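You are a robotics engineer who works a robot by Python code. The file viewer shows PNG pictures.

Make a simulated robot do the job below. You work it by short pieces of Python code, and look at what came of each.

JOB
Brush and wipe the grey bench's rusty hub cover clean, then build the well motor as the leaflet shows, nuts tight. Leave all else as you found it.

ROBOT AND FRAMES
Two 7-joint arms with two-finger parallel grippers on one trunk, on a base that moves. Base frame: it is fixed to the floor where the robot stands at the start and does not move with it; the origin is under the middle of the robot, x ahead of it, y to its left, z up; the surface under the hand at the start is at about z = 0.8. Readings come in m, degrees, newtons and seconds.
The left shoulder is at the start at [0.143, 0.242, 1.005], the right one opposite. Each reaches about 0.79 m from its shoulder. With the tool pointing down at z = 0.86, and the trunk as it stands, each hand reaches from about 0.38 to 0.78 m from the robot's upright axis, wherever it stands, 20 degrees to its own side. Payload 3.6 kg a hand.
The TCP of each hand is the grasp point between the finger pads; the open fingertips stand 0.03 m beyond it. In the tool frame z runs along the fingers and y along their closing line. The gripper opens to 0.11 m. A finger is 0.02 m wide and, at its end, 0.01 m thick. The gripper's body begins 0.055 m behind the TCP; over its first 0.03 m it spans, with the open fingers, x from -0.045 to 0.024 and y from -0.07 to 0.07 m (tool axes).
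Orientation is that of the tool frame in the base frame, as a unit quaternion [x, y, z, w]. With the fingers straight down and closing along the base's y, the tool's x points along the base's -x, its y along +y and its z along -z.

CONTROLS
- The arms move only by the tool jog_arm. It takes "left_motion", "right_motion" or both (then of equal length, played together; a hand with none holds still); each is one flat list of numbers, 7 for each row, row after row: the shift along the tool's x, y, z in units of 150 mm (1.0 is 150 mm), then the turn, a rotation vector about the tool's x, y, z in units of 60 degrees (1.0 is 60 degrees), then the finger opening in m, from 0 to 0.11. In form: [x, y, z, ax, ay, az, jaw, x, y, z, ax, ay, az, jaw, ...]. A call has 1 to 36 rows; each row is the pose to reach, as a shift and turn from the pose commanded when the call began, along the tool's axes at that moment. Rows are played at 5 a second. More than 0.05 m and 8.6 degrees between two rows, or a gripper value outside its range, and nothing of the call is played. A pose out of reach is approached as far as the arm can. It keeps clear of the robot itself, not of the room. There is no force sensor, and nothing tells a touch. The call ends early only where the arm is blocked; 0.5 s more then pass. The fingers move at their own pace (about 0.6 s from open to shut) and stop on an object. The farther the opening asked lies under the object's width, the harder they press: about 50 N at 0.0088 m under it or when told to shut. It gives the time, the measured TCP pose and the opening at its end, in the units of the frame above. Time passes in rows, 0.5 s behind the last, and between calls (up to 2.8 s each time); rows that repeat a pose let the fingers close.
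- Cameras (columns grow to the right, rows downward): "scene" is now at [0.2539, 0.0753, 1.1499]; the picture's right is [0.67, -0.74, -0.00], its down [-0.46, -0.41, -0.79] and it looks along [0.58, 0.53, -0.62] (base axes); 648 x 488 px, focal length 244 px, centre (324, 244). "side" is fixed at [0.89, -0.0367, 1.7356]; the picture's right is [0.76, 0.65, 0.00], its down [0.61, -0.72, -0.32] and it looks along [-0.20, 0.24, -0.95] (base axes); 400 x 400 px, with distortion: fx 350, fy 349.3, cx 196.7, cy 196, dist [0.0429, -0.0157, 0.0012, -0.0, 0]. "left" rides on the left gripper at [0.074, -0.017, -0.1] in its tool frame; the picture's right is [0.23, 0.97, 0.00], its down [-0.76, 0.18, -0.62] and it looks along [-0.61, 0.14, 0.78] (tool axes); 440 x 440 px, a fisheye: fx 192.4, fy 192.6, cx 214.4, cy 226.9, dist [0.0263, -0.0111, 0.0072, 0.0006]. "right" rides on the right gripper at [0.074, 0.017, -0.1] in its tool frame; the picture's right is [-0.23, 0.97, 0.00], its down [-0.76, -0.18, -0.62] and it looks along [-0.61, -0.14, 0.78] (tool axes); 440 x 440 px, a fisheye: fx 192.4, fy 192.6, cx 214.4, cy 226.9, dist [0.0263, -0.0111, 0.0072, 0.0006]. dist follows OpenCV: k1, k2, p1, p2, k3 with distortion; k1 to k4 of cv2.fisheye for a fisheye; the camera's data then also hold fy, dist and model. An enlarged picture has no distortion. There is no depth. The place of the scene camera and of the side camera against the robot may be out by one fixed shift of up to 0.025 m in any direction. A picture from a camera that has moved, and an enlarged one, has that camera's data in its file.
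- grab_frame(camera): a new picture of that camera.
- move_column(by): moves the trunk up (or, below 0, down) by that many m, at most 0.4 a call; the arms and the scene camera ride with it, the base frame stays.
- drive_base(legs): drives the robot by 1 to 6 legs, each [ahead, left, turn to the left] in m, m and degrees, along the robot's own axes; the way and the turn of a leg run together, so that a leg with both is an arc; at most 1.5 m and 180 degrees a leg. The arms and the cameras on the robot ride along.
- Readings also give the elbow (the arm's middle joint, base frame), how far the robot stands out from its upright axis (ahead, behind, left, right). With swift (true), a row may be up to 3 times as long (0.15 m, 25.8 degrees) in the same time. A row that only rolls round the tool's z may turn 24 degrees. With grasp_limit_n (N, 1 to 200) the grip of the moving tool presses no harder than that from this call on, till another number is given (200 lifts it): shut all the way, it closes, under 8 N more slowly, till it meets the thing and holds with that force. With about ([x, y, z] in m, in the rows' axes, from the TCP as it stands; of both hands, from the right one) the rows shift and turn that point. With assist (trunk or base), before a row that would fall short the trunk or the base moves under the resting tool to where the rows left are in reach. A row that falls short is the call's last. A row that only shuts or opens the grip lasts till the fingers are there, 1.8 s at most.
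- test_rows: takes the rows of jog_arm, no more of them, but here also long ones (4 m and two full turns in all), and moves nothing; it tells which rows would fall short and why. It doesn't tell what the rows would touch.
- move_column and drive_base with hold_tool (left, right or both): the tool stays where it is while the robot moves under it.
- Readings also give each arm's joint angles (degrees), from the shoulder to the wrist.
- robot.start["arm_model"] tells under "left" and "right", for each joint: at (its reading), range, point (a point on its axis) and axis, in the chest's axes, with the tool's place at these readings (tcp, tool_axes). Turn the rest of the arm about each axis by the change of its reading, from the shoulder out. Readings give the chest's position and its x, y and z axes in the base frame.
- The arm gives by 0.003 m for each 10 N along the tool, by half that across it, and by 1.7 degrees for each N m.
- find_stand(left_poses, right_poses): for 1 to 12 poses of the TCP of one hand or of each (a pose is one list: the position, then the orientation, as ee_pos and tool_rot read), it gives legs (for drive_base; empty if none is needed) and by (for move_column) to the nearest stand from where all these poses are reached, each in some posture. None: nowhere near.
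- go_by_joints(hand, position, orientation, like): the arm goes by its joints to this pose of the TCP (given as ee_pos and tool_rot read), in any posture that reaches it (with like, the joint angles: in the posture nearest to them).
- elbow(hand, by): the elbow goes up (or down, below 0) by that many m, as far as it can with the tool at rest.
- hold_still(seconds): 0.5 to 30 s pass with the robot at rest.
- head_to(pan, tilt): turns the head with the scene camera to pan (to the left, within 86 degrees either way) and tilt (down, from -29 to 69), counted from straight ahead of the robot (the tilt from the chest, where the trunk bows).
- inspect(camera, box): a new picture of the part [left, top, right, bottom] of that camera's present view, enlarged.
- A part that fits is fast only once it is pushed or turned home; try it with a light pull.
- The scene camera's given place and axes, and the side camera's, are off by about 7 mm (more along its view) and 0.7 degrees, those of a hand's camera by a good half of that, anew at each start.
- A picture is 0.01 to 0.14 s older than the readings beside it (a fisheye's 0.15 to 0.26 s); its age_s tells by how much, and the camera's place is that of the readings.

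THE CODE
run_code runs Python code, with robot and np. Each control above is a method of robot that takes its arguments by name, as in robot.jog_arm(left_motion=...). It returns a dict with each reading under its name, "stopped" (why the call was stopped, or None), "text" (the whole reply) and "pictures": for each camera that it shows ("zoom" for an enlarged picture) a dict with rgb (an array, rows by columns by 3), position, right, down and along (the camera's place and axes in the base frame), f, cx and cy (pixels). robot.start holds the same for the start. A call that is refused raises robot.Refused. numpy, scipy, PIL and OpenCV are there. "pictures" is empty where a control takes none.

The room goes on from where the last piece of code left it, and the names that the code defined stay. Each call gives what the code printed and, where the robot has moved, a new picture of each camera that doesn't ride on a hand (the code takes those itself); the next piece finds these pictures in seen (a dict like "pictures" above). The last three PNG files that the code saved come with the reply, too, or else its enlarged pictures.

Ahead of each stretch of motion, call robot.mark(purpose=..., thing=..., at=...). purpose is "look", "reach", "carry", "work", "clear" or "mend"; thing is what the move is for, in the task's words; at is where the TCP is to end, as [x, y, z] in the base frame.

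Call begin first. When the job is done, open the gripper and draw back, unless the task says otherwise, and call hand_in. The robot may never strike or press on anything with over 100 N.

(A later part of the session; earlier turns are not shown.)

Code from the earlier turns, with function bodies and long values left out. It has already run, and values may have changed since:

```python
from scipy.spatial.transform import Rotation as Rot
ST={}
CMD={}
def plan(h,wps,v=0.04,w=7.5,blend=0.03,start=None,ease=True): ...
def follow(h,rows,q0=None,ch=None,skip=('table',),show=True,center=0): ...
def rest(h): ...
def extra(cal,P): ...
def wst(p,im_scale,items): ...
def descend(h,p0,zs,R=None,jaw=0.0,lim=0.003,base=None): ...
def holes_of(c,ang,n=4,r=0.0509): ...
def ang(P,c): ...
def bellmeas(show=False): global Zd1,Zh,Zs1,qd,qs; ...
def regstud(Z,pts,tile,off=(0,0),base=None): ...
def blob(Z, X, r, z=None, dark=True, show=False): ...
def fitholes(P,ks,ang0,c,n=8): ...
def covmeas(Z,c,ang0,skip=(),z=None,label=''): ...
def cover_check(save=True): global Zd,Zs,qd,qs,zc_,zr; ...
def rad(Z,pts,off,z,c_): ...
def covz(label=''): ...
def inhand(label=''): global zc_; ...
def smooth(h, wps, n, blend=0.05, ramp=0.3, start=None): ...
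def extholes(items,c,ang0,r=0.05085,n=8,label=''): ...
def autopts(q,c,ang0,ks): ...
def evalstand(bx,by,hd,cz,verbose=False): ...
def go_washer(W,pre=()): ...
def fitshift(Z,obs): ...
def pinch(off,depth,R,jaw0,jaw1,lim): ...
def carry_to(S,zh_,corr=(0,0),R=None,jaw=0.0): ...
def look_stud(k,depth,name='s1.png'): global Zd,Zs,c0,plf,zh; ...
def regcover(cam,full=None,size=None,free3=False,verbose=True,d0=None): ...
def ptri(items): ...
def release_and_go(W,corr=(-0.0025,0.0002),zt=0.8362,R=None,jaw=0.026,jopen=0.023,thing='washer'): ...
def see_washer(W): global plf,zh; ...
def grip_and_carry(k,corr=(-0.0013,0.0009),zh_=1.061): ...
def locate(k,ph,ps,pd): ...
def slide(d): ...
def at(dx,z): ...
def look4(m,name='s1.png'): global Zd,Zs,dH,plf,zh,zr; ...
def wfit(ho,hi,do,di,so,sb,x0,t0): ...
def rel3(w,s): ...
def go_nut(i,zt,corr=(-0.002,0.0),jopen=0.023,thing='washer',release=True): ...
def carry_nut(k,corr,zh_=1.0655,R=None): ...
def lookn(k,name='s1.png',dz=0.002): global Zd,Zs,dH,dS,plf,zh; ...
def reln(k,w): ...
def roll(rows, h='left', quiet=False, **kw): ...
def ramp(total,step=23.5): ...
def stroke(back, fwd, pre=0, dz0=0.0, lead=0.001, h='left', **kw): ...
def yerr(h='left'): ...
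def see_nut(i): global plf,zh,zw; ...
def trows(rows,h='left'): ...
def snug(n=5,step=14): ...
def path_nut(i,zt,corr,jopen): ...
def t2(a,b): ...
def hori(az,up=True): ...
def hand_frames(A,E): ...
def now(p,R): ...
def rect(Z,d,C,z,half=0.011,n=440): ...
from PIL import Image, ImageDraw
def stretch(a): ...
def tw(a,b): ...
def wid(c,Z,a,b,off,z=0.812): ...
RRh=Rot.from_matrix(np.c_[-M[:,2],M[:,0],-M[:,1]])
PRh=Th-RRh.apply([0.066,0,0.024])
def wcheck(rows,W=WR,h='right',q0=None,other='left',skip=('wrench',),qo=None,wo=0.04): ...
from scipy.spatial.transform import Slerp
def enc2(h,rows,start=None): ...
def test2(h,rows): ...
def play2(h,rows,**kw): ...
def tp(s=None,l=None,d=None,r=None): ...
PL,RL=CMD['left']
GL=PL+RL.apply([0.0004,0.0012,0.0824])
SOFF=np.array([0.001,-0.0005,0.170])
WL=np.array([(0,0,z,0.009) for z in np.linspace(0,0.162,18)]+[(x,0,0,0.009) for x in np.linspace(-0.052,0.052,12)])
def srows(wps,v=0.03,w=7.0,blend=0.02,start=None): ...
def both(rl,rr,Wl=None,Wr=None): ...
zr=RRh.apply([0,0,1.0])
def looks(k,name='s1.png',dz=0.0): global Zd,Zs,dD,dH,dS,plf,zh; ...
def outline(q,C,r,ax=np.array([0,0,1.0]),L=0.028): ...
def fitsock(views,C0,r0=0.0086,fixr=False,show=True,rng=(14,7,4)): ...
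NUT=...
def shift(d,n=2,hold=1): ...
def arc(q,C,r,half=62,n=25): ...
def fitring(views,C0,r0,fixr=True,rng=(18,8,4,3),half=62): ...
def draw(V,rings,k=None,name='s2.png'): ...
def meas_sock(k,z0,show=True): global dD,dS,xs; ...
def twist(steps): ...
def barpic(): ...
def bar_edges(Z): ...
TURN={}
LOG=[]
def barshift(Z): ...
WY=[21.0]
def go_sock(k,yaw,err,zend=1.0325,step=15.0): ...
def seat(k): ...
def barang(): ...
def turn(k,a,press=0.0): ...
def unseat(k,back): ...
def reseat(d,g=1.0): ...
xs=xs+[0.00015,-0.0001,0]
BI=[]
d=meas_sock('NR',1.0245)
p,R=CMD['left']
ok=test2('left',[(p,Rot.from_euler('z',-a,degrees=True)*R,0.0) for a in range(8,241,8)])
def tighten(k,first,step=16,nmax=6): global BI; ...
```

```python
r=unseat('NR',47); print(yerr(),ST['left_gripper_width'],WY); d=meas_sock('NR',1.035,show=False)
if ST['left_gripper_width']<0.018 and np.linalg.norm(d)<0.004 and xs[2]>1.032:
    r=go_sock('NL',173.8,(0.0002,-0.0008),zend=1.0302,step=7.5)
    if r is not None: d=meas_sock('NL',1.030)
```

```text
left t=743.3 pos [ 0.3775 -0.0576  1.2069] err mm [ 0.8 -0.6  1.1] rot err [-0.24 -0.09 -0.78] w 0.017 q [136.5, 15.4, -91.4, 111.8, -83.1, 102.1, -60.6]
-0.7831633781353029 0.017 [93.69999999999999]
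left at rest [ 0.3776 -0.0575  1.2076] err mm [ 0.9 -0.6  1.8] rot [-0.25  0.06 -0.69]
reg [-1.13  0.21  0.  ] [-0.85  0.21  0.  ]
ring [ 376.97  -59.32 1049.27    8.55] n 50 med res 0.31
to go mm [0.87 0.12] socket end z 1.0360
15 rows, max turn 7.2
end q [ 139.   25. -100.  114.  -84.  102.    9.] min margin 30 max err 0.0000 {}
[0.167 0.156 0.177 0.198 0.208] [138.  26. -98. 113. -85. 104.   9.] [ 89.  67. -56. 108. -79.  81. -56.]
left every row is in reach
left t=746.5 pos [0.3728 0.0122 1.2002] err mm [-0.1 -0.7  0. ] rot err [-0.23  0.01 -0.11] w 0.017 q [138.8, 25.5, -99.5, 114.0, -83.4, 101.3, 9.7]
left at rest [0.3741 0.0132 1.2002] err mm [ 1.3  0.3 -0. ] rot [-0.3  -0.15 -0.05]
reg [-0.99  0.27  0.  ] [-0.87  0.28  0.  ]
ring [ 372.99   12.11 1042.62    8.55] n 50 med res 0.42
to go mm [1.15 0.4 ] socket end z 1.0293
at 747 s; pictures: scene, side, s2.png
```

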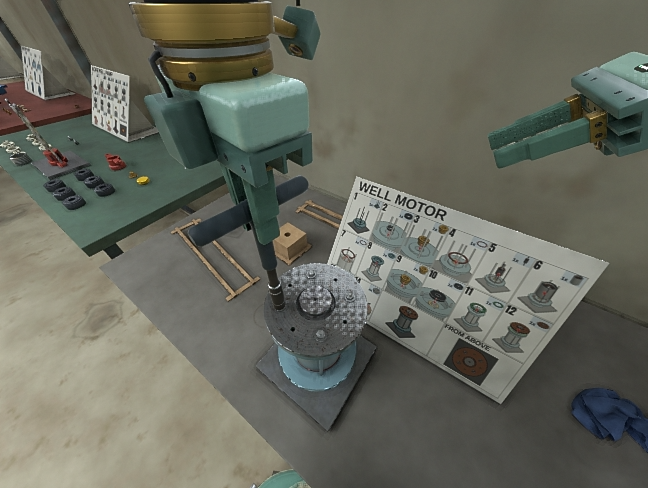

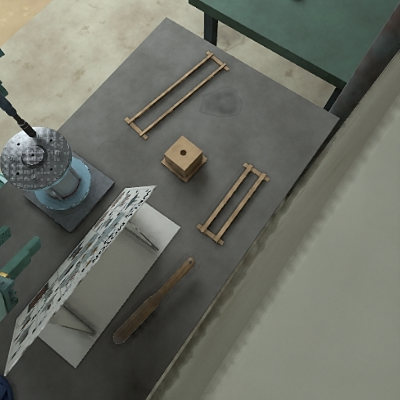

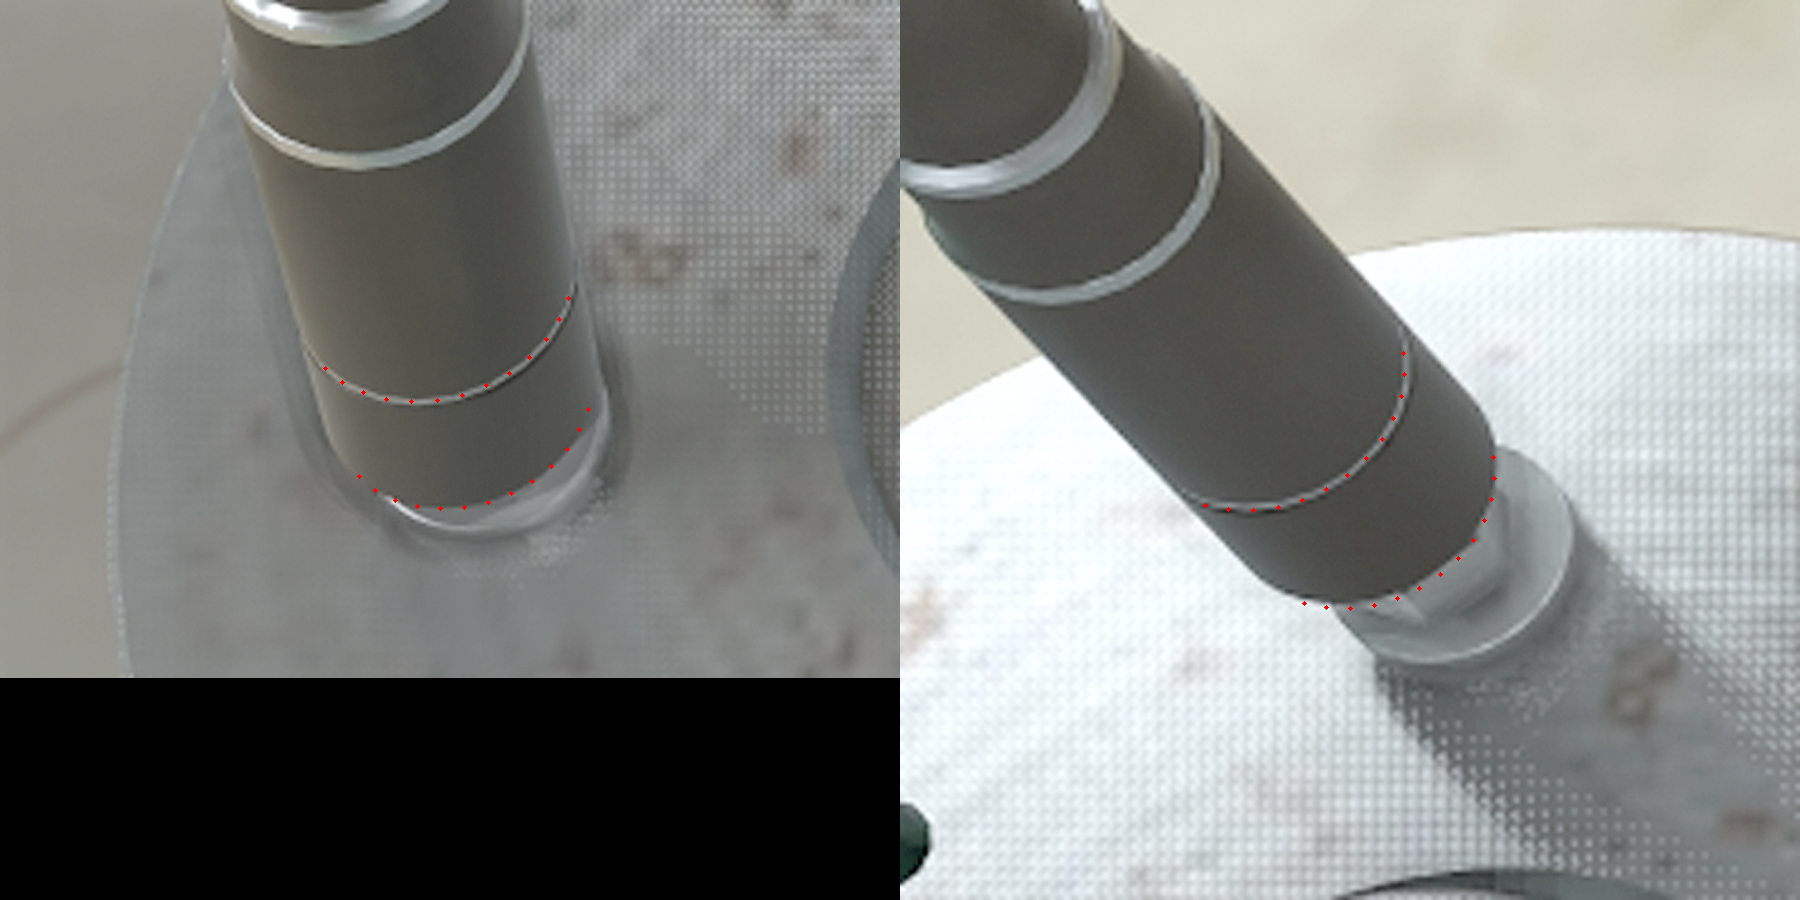

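```python
def seat(k,g=0.75):
    d=(NUT[k]-xs[:2])*g; z=xs[2]; f=lambda zz:np.r_[d,zz-z]
    robot.mark(purpose='work',thing='nut',at=[float(v) for v in CMD['left'][0]+f(1.022)])
    return twist([(f(max(z-0.002,1.0285)),0),(f(1.0266),-4),(f(1.0252),4),(f(1.0234),0),(f(1.0220),0),(f(1.0220),0)])
r=seat('NL'); d=meas_sock('NL',1.0245)
```

```text
left t=747.9 pos [0.3732 0.011  1.1977] err mm [-0.6 -2.2  4.8] rot err [-0.01 -0.11 -0.11] w 0.017 q [138.4, 25.2, -99.6, 114.0, -83.9, 101.1, 10.0]
left at rest [0.375  0.0118 1.1986] err mm [ 1.3 -1.4  5.8] rot [ 0.01 -0.13 -0.07]
reg [-1.08  0.18  0.  ] [-0.87  0.27  0.  ]
ring [ 373.9    12.05 1040.12    8.55] n 49 med res 0.21
to go mm [0.24 0.46] socket end z 1.0268
at 748 s; pictures: scene, side, s2.png
```

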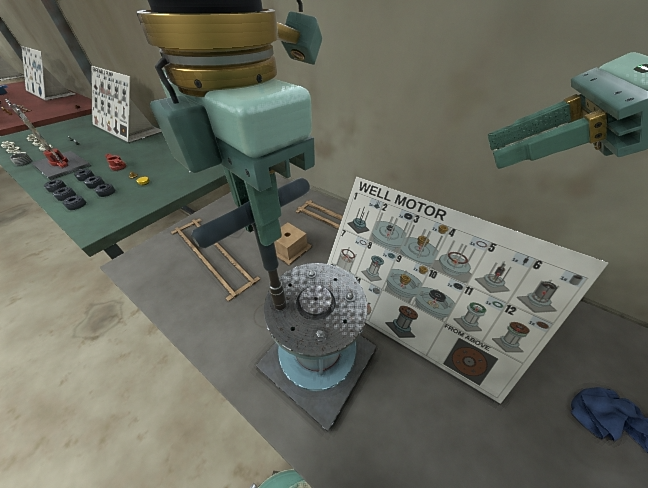

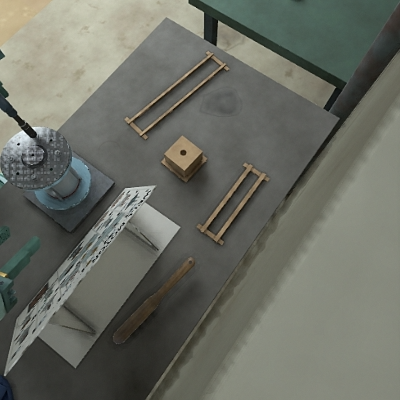

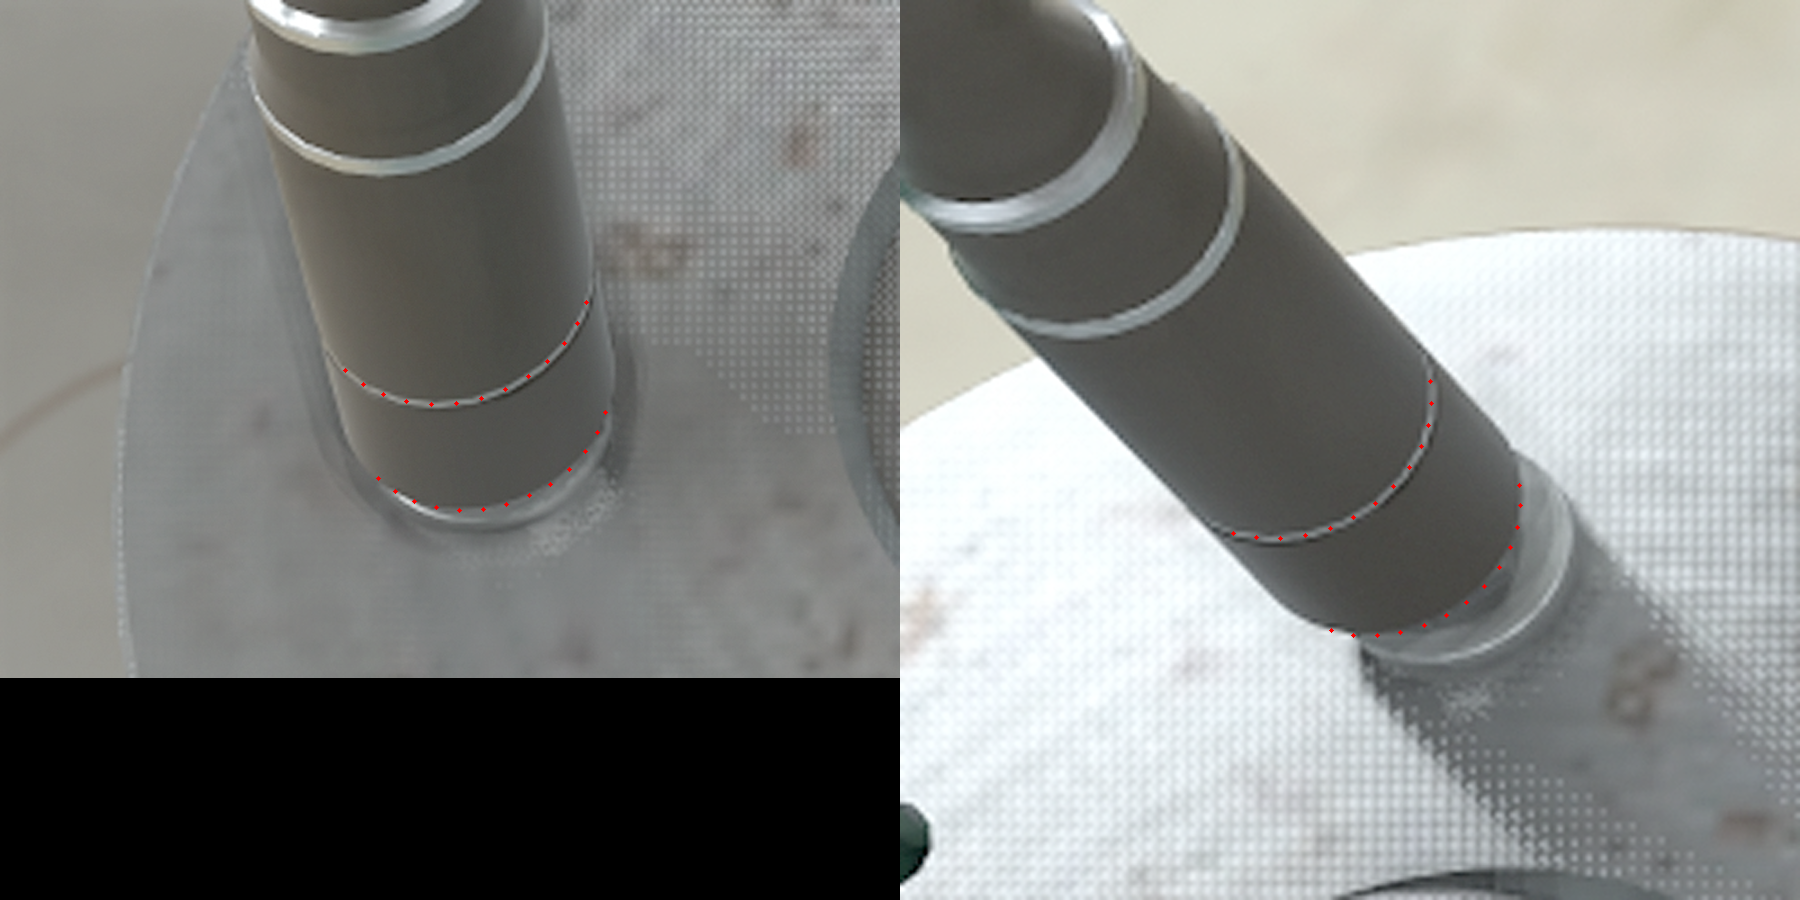

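```python
r=reseat(d,1.5); d=meas_sock('NL',1.0245)
```

```text
left t=748.9 pos [0.3747 0.0131 1.1916] err mm [ 0.6 -0.8 -1.5] rot err [-0.23  0.01 -0.22] w 0.017 q [137.7, 25.4, -99.7, 114.3, -84.2, 100.7, 10.2]
left at rest [0.3758 0.0138 1.1939] err mm [ 1.6 -0.1  0.8] rot [-0.37  0.12 -0.11]
reg [-1.08  0.21  0.  ] [-0.87  0.27  0.  ]
ring [ 374.29   12.41 1035.95    8.55] n 49 med res 0.25
to go mm [-0.15  0.1 ] socket end z 1.0227
at 749 s; pictures: scene, side, s2.png
```

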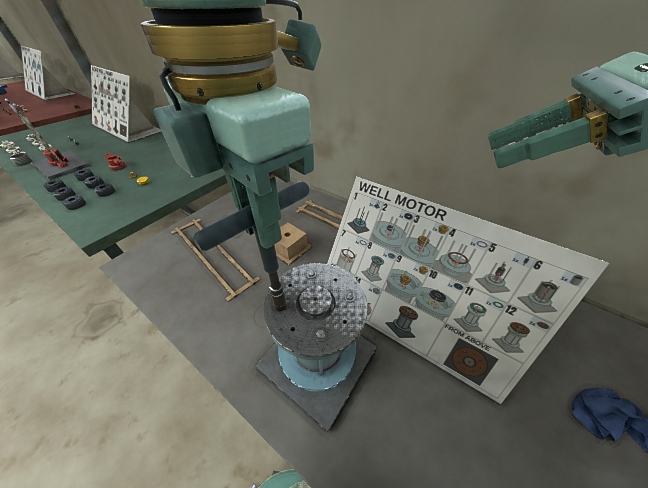

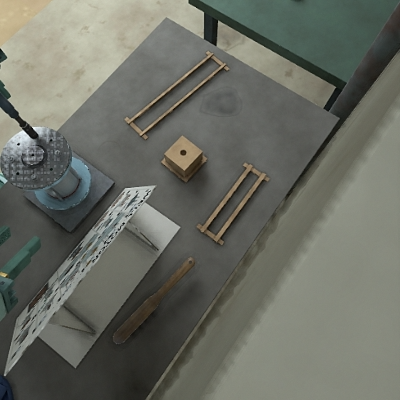

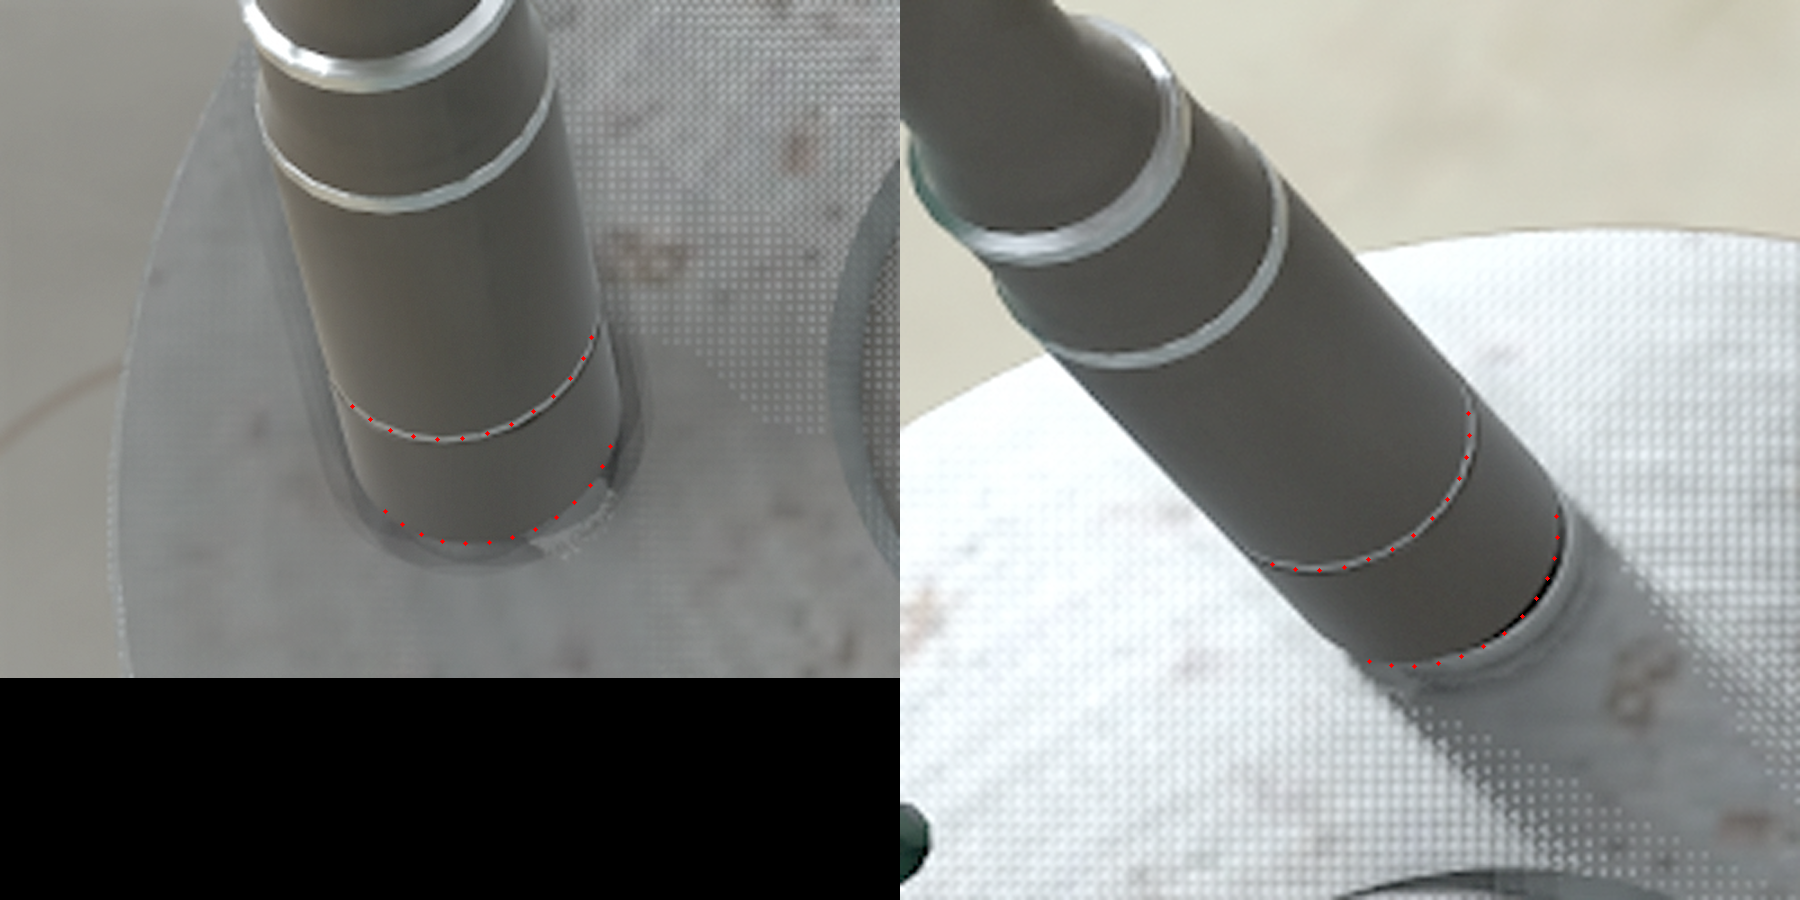

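```python
TURN['NL']=0; tighten('NL',48,step=16,nmax=5)
```

```text
left t=750.7 pos [0.3747 0.0131 1.192 ] err mm [ 0.5 -1.7 -0.4] rot err [-0.05  0.15  3.02] w 0.0319 q [137.2, 25.5, -98.8, 114.1, -85.0, 102.0, -34.8]
left at rest [0.3742 0.0137 1.1937] err mm [ 0.  -1.2  1.4] rot [-0.19  0.19  3.2 ]
NL turned 48 lag 3.02 3.20 w 0.0319
left t=751.4 pos [0.3748 0.0131 1.192 ] err mm [ 0.5 -1.9 -0.4] rot err [0.12 0.19 5.22] w 0.038 q [137.0, 25.4, -98.5, 114.0, -85.4, 102.4, -42.8]
left at rest [0.3751 0.0154 1.194 ] err mm [0.8 0.4 1.6] rot [0.15 0.17 5.13]
NL turned 58 lag 5.22 5.13 w 0.038
left at rest [0.3751 0.0154 1.194 ] err mm [0.8 0.4 1.6] rot [0.15 0.17 5.13]
reg [-1.11  0.15  0.  ] [-0.87  0.26  0.  ]
ring [ 374.15   12.62 1035.49    8.55] n 50 med res 0.25
to go mm [-0.01 -0.11] socket end z 1.0222
at 751 s; pictures: scene, side, s1.png
```

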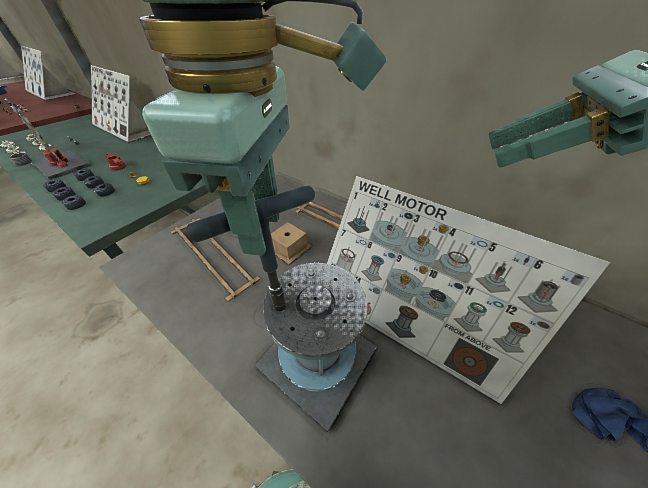

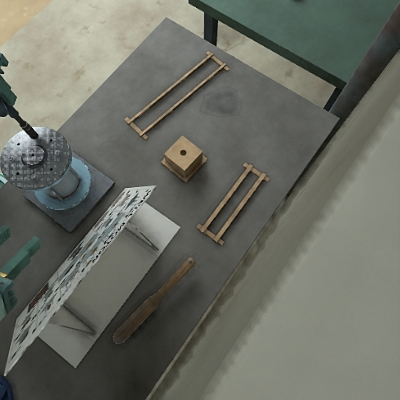

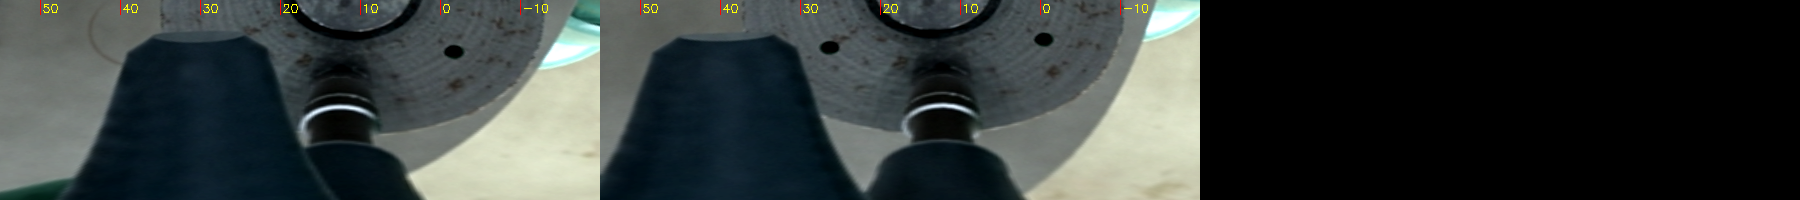

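```python
r=unseat('NL',50); print(yerr(),ST['left_gripper_width'],WY); d=meas_sock('NL',1.035,show=False)
if ST['left_gripper_width']<0.018 and np.linalg.norm(d)<0.004 and xs[2]>1.032:
    r=go_sock('FR',144.5,(0.0005,-0.0009),zend=1.0302,step=7.5)
    if r is not None: d=meas_sock('FR',1.030)
```

```text
left t=753.8 pos [0.3761 0.0137 1.2058] err mm [ 2.  -0.4 -0.1] rot err [-0.26 -0.2  -0.39] w 0.0168 q [139.2, 25.4, -99.4, 112.8, -83.3, 102.3, 0.3]
-0.3911192520078478 0.0168 [165.8]
left at rest [0.3749 0.0143 1.2076] err mm [0.8 0.2 1.7] rot [-0.43 -0.15 -0.17]
reg [-1.12  0.16  0.  ] [-0.87  0.26  0.  ]
ring [ 374.47   13.19 1048.59    8.55] n 50 med res 0.22
to go mm [-0.33 -0.68] socket end z 1.0353
10 rows, max turn 3.1
end q [136.   7. -98.  96. -84. 102. -19.] min margin 30 max err 0.0000 {}
[0.201 0.155 0.109 0.107] [135.   7. -97.  96. -85. 103. -19.] [ 88.  67. -56. 109. -79.  80. -55.]
left every row is in reach
left t=756.1 pos [ 0.4481 -0.0547  1.2003] err mm [ 0.1 -0.4  0.1] rot err [-0.   -0.   -0.03] w 0.0168 q [135.2, 7.1, -97.9, 95.6, -84.3, 102.2, -19.2]
left at rest [ 0.4494 -0.0538  1.2023] err mm [1.4 0.5 2.1] rot [-0.05  0.18 -0.04]
reg [-1.03  0.25  0.  ] [-0.85  0.19  0.  ]
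ring [ 448.09  -53.82 1043.04    8.55] n 50 med res 0.42
to go mm [ 1.49 -1.6 ] socket end z 1.0297
at 756 s; pictures: scene, side, s2.png
```

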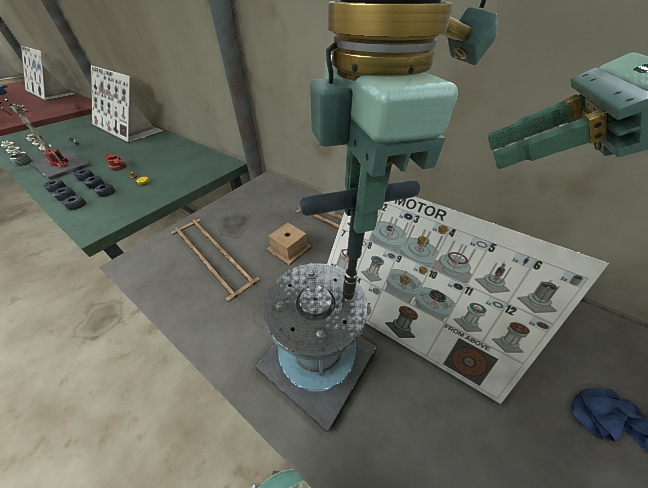

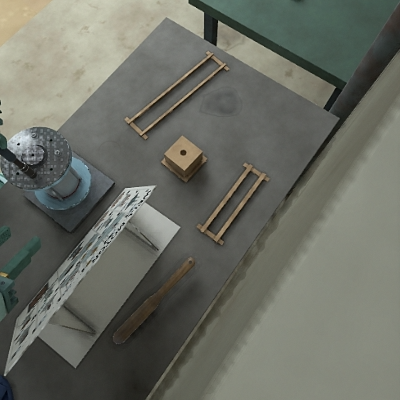

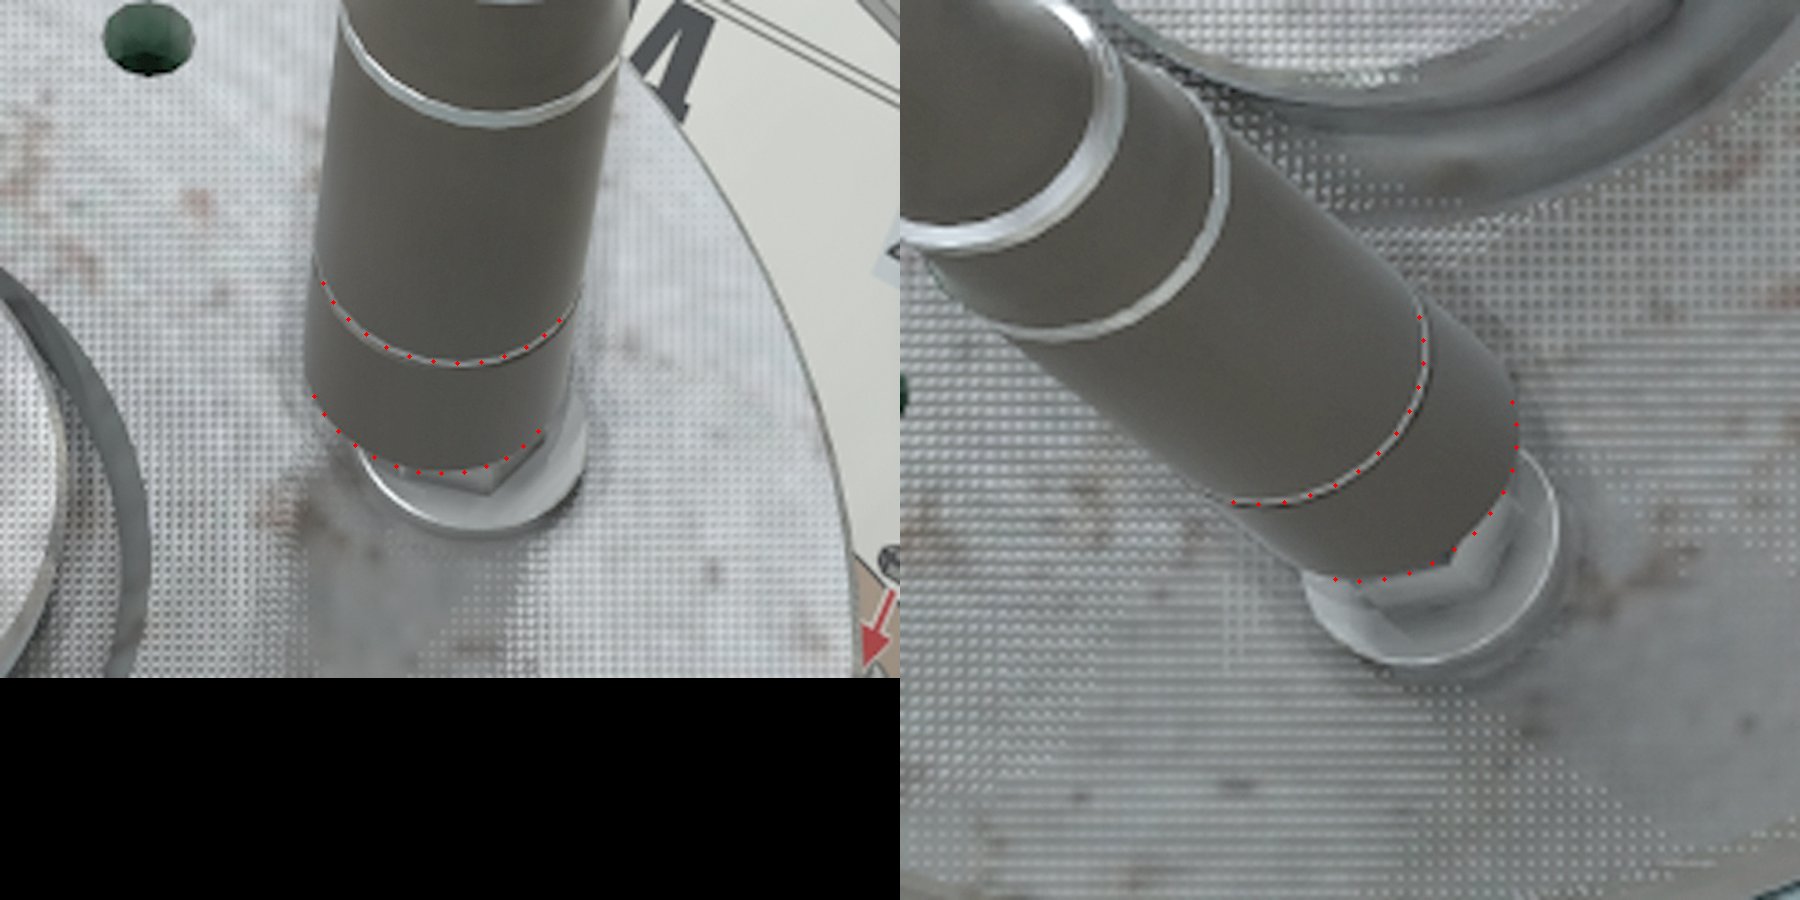

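```python
robot.mark(purpose='reach',thing='nut',at=[float(NUT['FR'][0]),float(NUT['FR'][1]),1.193])
shift(np.r_[d,1.0283-xs[2]],n=2); d=meas_sock('FR',1.0283)
if np.linalg.norm(d)<0.0009:
    r=seat('FR',0.9); d=meas_sock('FR',1.0245)
```

```text
left t=756.8 pos [ 0.4497 -0.0565  1.2   ] err mm [ 0.2 -0.6  1.2] rot err [ 0.03  0.11 -0.14] w 0.0168 q [135.1, 6.6, -97.8, 95.4, -84.4, 102.1, -18.9]
left at rest [ 0.4498 -0.0561  1.2007] err mm [ 0.3 -0.2  2. ] rot [0.01 0.1  0.06]
reg [-1.07  0.22  0.  ] [-0.85  0.19  0.  ]
ring [ 449.12  -56.37 1041.97    8.55] n 50 med res 0.20
to go mm [0.46 0.95] socket end z 1.0287
at 757 s; pictures: scene, side, s2.png
```

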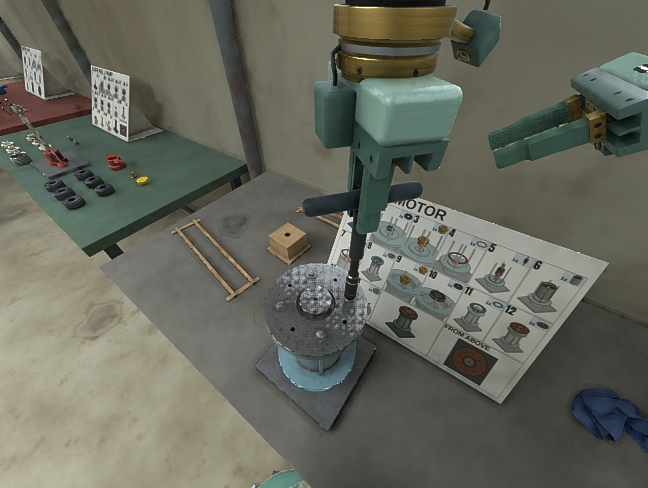

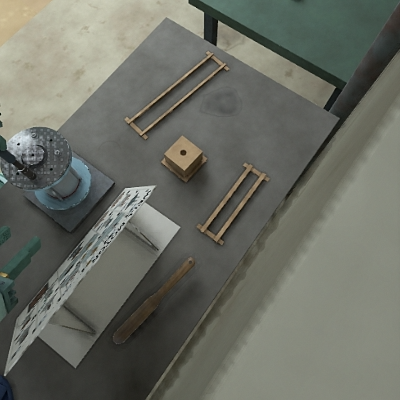

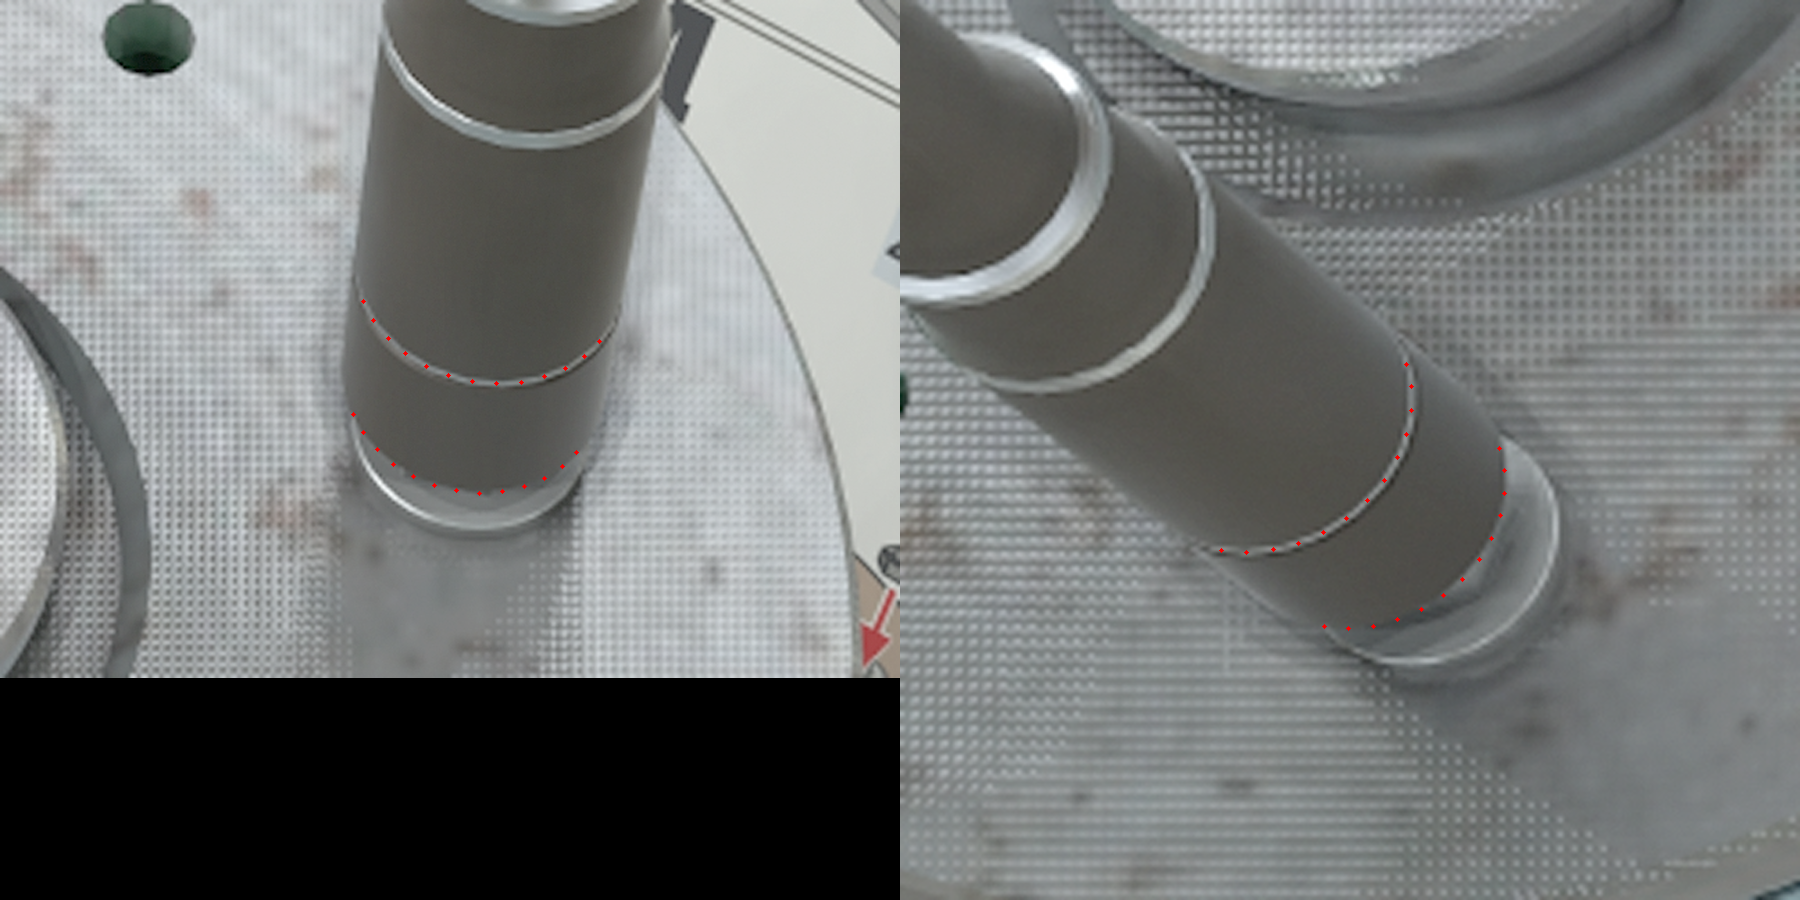

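```python
r=seat('FR',0.8); d=meas_sock('FR',1.0245)
```

```text
left t=758.2 pos [ 0.4492 -0.0568  1.1924] err mm [-0.6 -1.6  0.3] rot err [ 0.07 -0.14  0.12] w 0.0168 q [134.4, 6.9, -97.9, 96.5, -84.9, 101.0, -17.6]
left at rest [ 0.4501 -0.0564  1.1939] err mm [ 0.3 -1.2  1.8] rot [ 0.07 -0.2   0.21]
reg [-1.1   0.15  0.  ] [-0.86  0.19  0.  ]
ring [ 449.3   -55.8  1035.59    8.55] n 50 med res 0.30
to go mm [0.28 0.38] socket end z 1.0223
at 758 s; pictures: scene, side, s2.png
```

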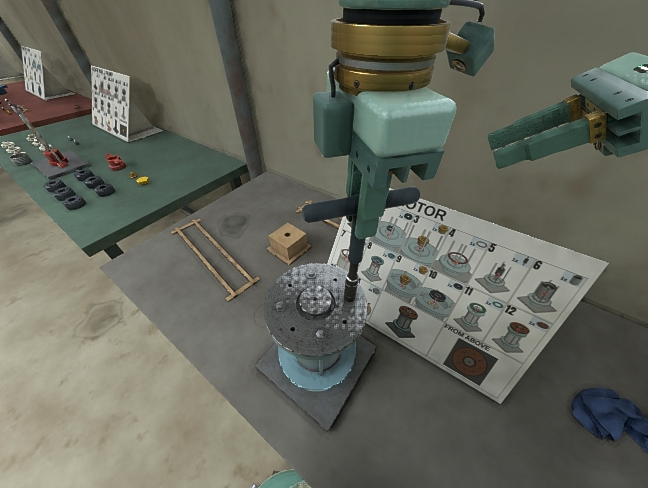

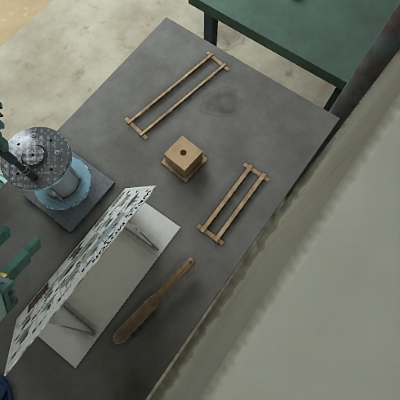

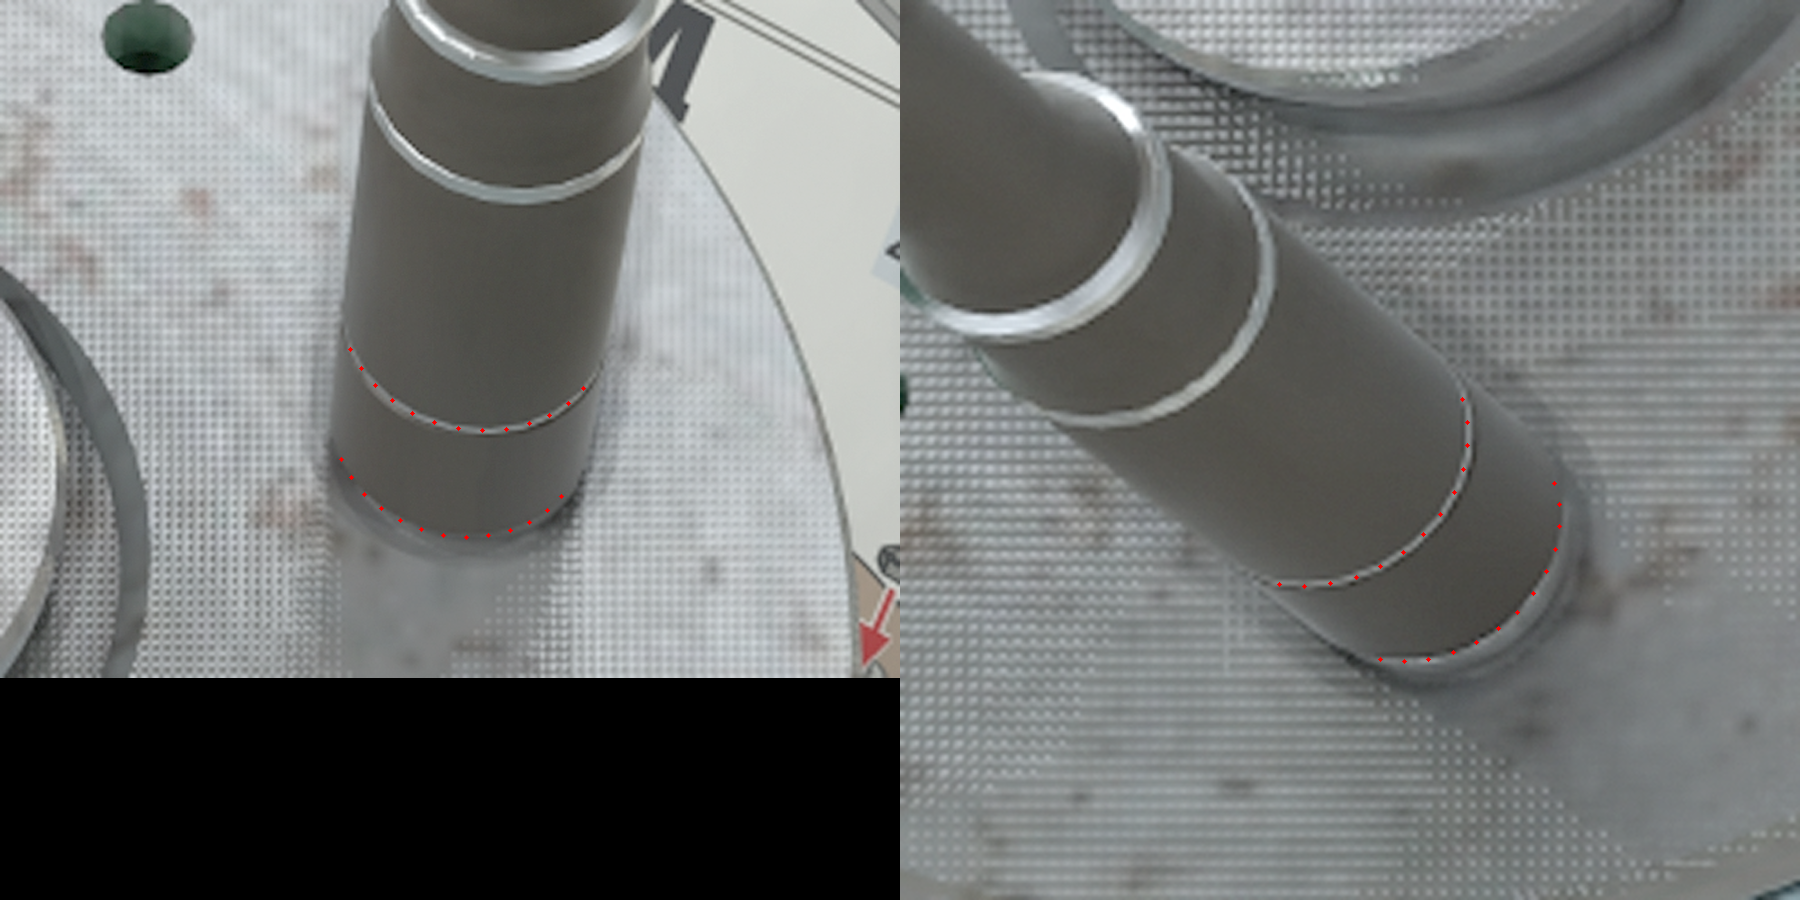

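```python
TURN['FR']=0; tighten('FR',52,step=16,nmax=5)
```

```text
left t=760.0 pos [ 0.4504 -0.0555  1.1931] err mm [ 0.  -1.1  1.7] rot err [0.08 0.24 3.25] w 0.0248 q [133.3, 6.8, -97.0, 95.8, -86.3, 102.6, -67.0]
left at rest [ 0.4507 -0.0553  1.1942] err mm [ 0.3 -0.9  2.8] rot [0.   0.25 3.46]
FR turned 52 lag 3.25 3.46 w 0.0248
left t=760.9 pos [ 0.4506 -0.0554  1.1931] err mm [-0.1 -1.1  1.7] rot err [-0.05  0.25  3.43] w 0.0264 q [133.0, 6.8, -96.8, 95.7, -86.6, 102.9, -82.9]
left at rest [ 0.4514 -0.0547  1.1936] err mm [ 0.7 -0.4  2.2] rot [-0.06  0.21  3.48]
FR turned 68 lag 3.43 3.48 w 0.0264
left t=761.8 pos [ 0.4499 -0.0554  1.1928] err mm [-1.1 -1.2  1.4] rot err [-0.06  0.1   5.26] w 0.0354 q [132.8, 7.1, -96.5, 96.0, -87.0, 103.0, -96.9]
left at rest [ 0.4519 -0.0531  1.194 ] err mm [0.9 1.2 2.6] rot [-0.02  0.03  5.38]
FR turned 84 lag 5.26 5.38 w 0.0354
left at rest [ 0.4519 -0.0531  1.194 ] err mm [0.9 1.2 2.6] rot [-0.02  0.03  5.38]
reg [-1.11  0.1   0.  ] [-0.85  0.14  0.  ]
ring [ 449.51  -55.58 1035.59    8.55] n 50 med res 0.41
to go mm [0.07 0.16] socket end z 1.0223
at 762 s; pictures: scene, side, s1.png
```

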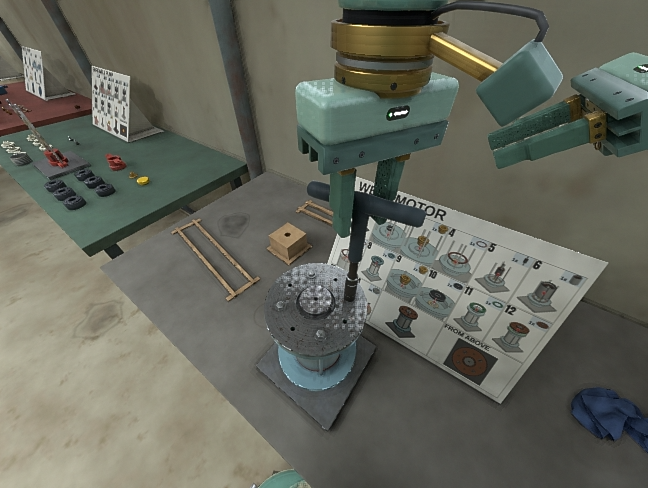

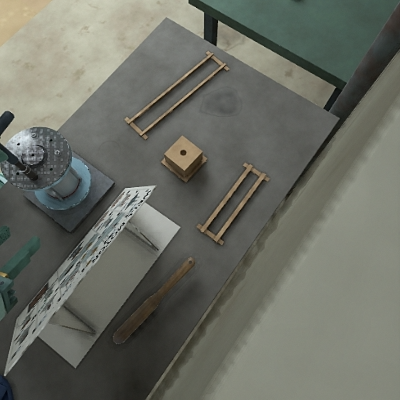

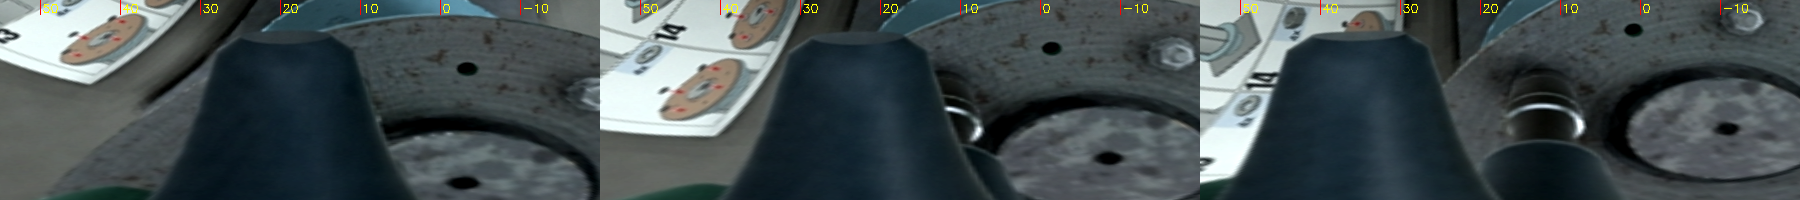

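```python
r=unseat('FR',46); print(yerr(),ST['left_gripper_width'],WY); d=meas_sock('FR',1.035,show=False)
p,R=CMD['left']; s0=p+R.apply(SOFF); s1=GL+RL.apply(SOFF)
rl=srows([(s0+[0.004,0.001,0.018],Slerp([0,1],Rot.concatenate([R,RL]))(0.12),0.0),(s1,RL,0.0)],w=7.8); rl+=[rl[-1]]
PRs2=PRh-zr*0.045
r2=plan('right',[(PRh-zr*0.085+[0,0,-0.01],RRh,0.04),(PRs2,RRh,0.04)],v=0.025); rr=[(CMD['right'][0],RRh,0.04)]*(len(rl)-len(r2)-1)+r2+[r2[-1]]
print(len(rl),len(rr)); both(rl,rr,Wl=WL); follow('left',rl); wcheck(rl,W=WL,h='left',other='right',skip=('wrench',)); test2('left',rl); test2('right',rr)
```

```text
left t=763.9 pos [ 0.4508 -0.0552  1.2046] err mm [ 0.6 -0.7 -0.3] rot err [-0.02  0.16 -0.24] w 0.0171 q [135.4, 6.7, -97.4, 94.6, -84.4, 103.2, -58.1]
-0.23979513182459317 0.0171 [106.5]
left at rest [ 0.4513 -0.0552  1.2065] err mm [ 1.1 -0.6  1.6] rot [-0.01  0.14 -0.18]
reg [-1.01  0.13  0.  ] [-0.85  0.15  0.  ]
ring [ 449.51  -55.57 1047.38    8.55] n 50 med res 0.22
to go mm [0.07 0.15] socket end z 1.0341
15 15
[0.106 0.113 0.109 0.107 0.109 0.116 0.125 0.124 0.114 0.099 0.08  0.063 0.044 0.035 0.035] [120.  24. -92.  80. -72.  92.  15.] [ 93.  48. -63. 115. -93.  69. -27.]
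end q [123.  24. -96.  80. -67.  89.  14.] min margin 30 max err 0.0000 {}
wrench {'studs': 0.007, 'stator': 0.062, 'bell': 0.028, 'cover': 0.02} other arm 0.104
left every row is in reach
right every row is in reach
at 764 s; pictures: scene, side, 2032_zoom.png, 2034_zoom.png, 2036_zoom.png
```

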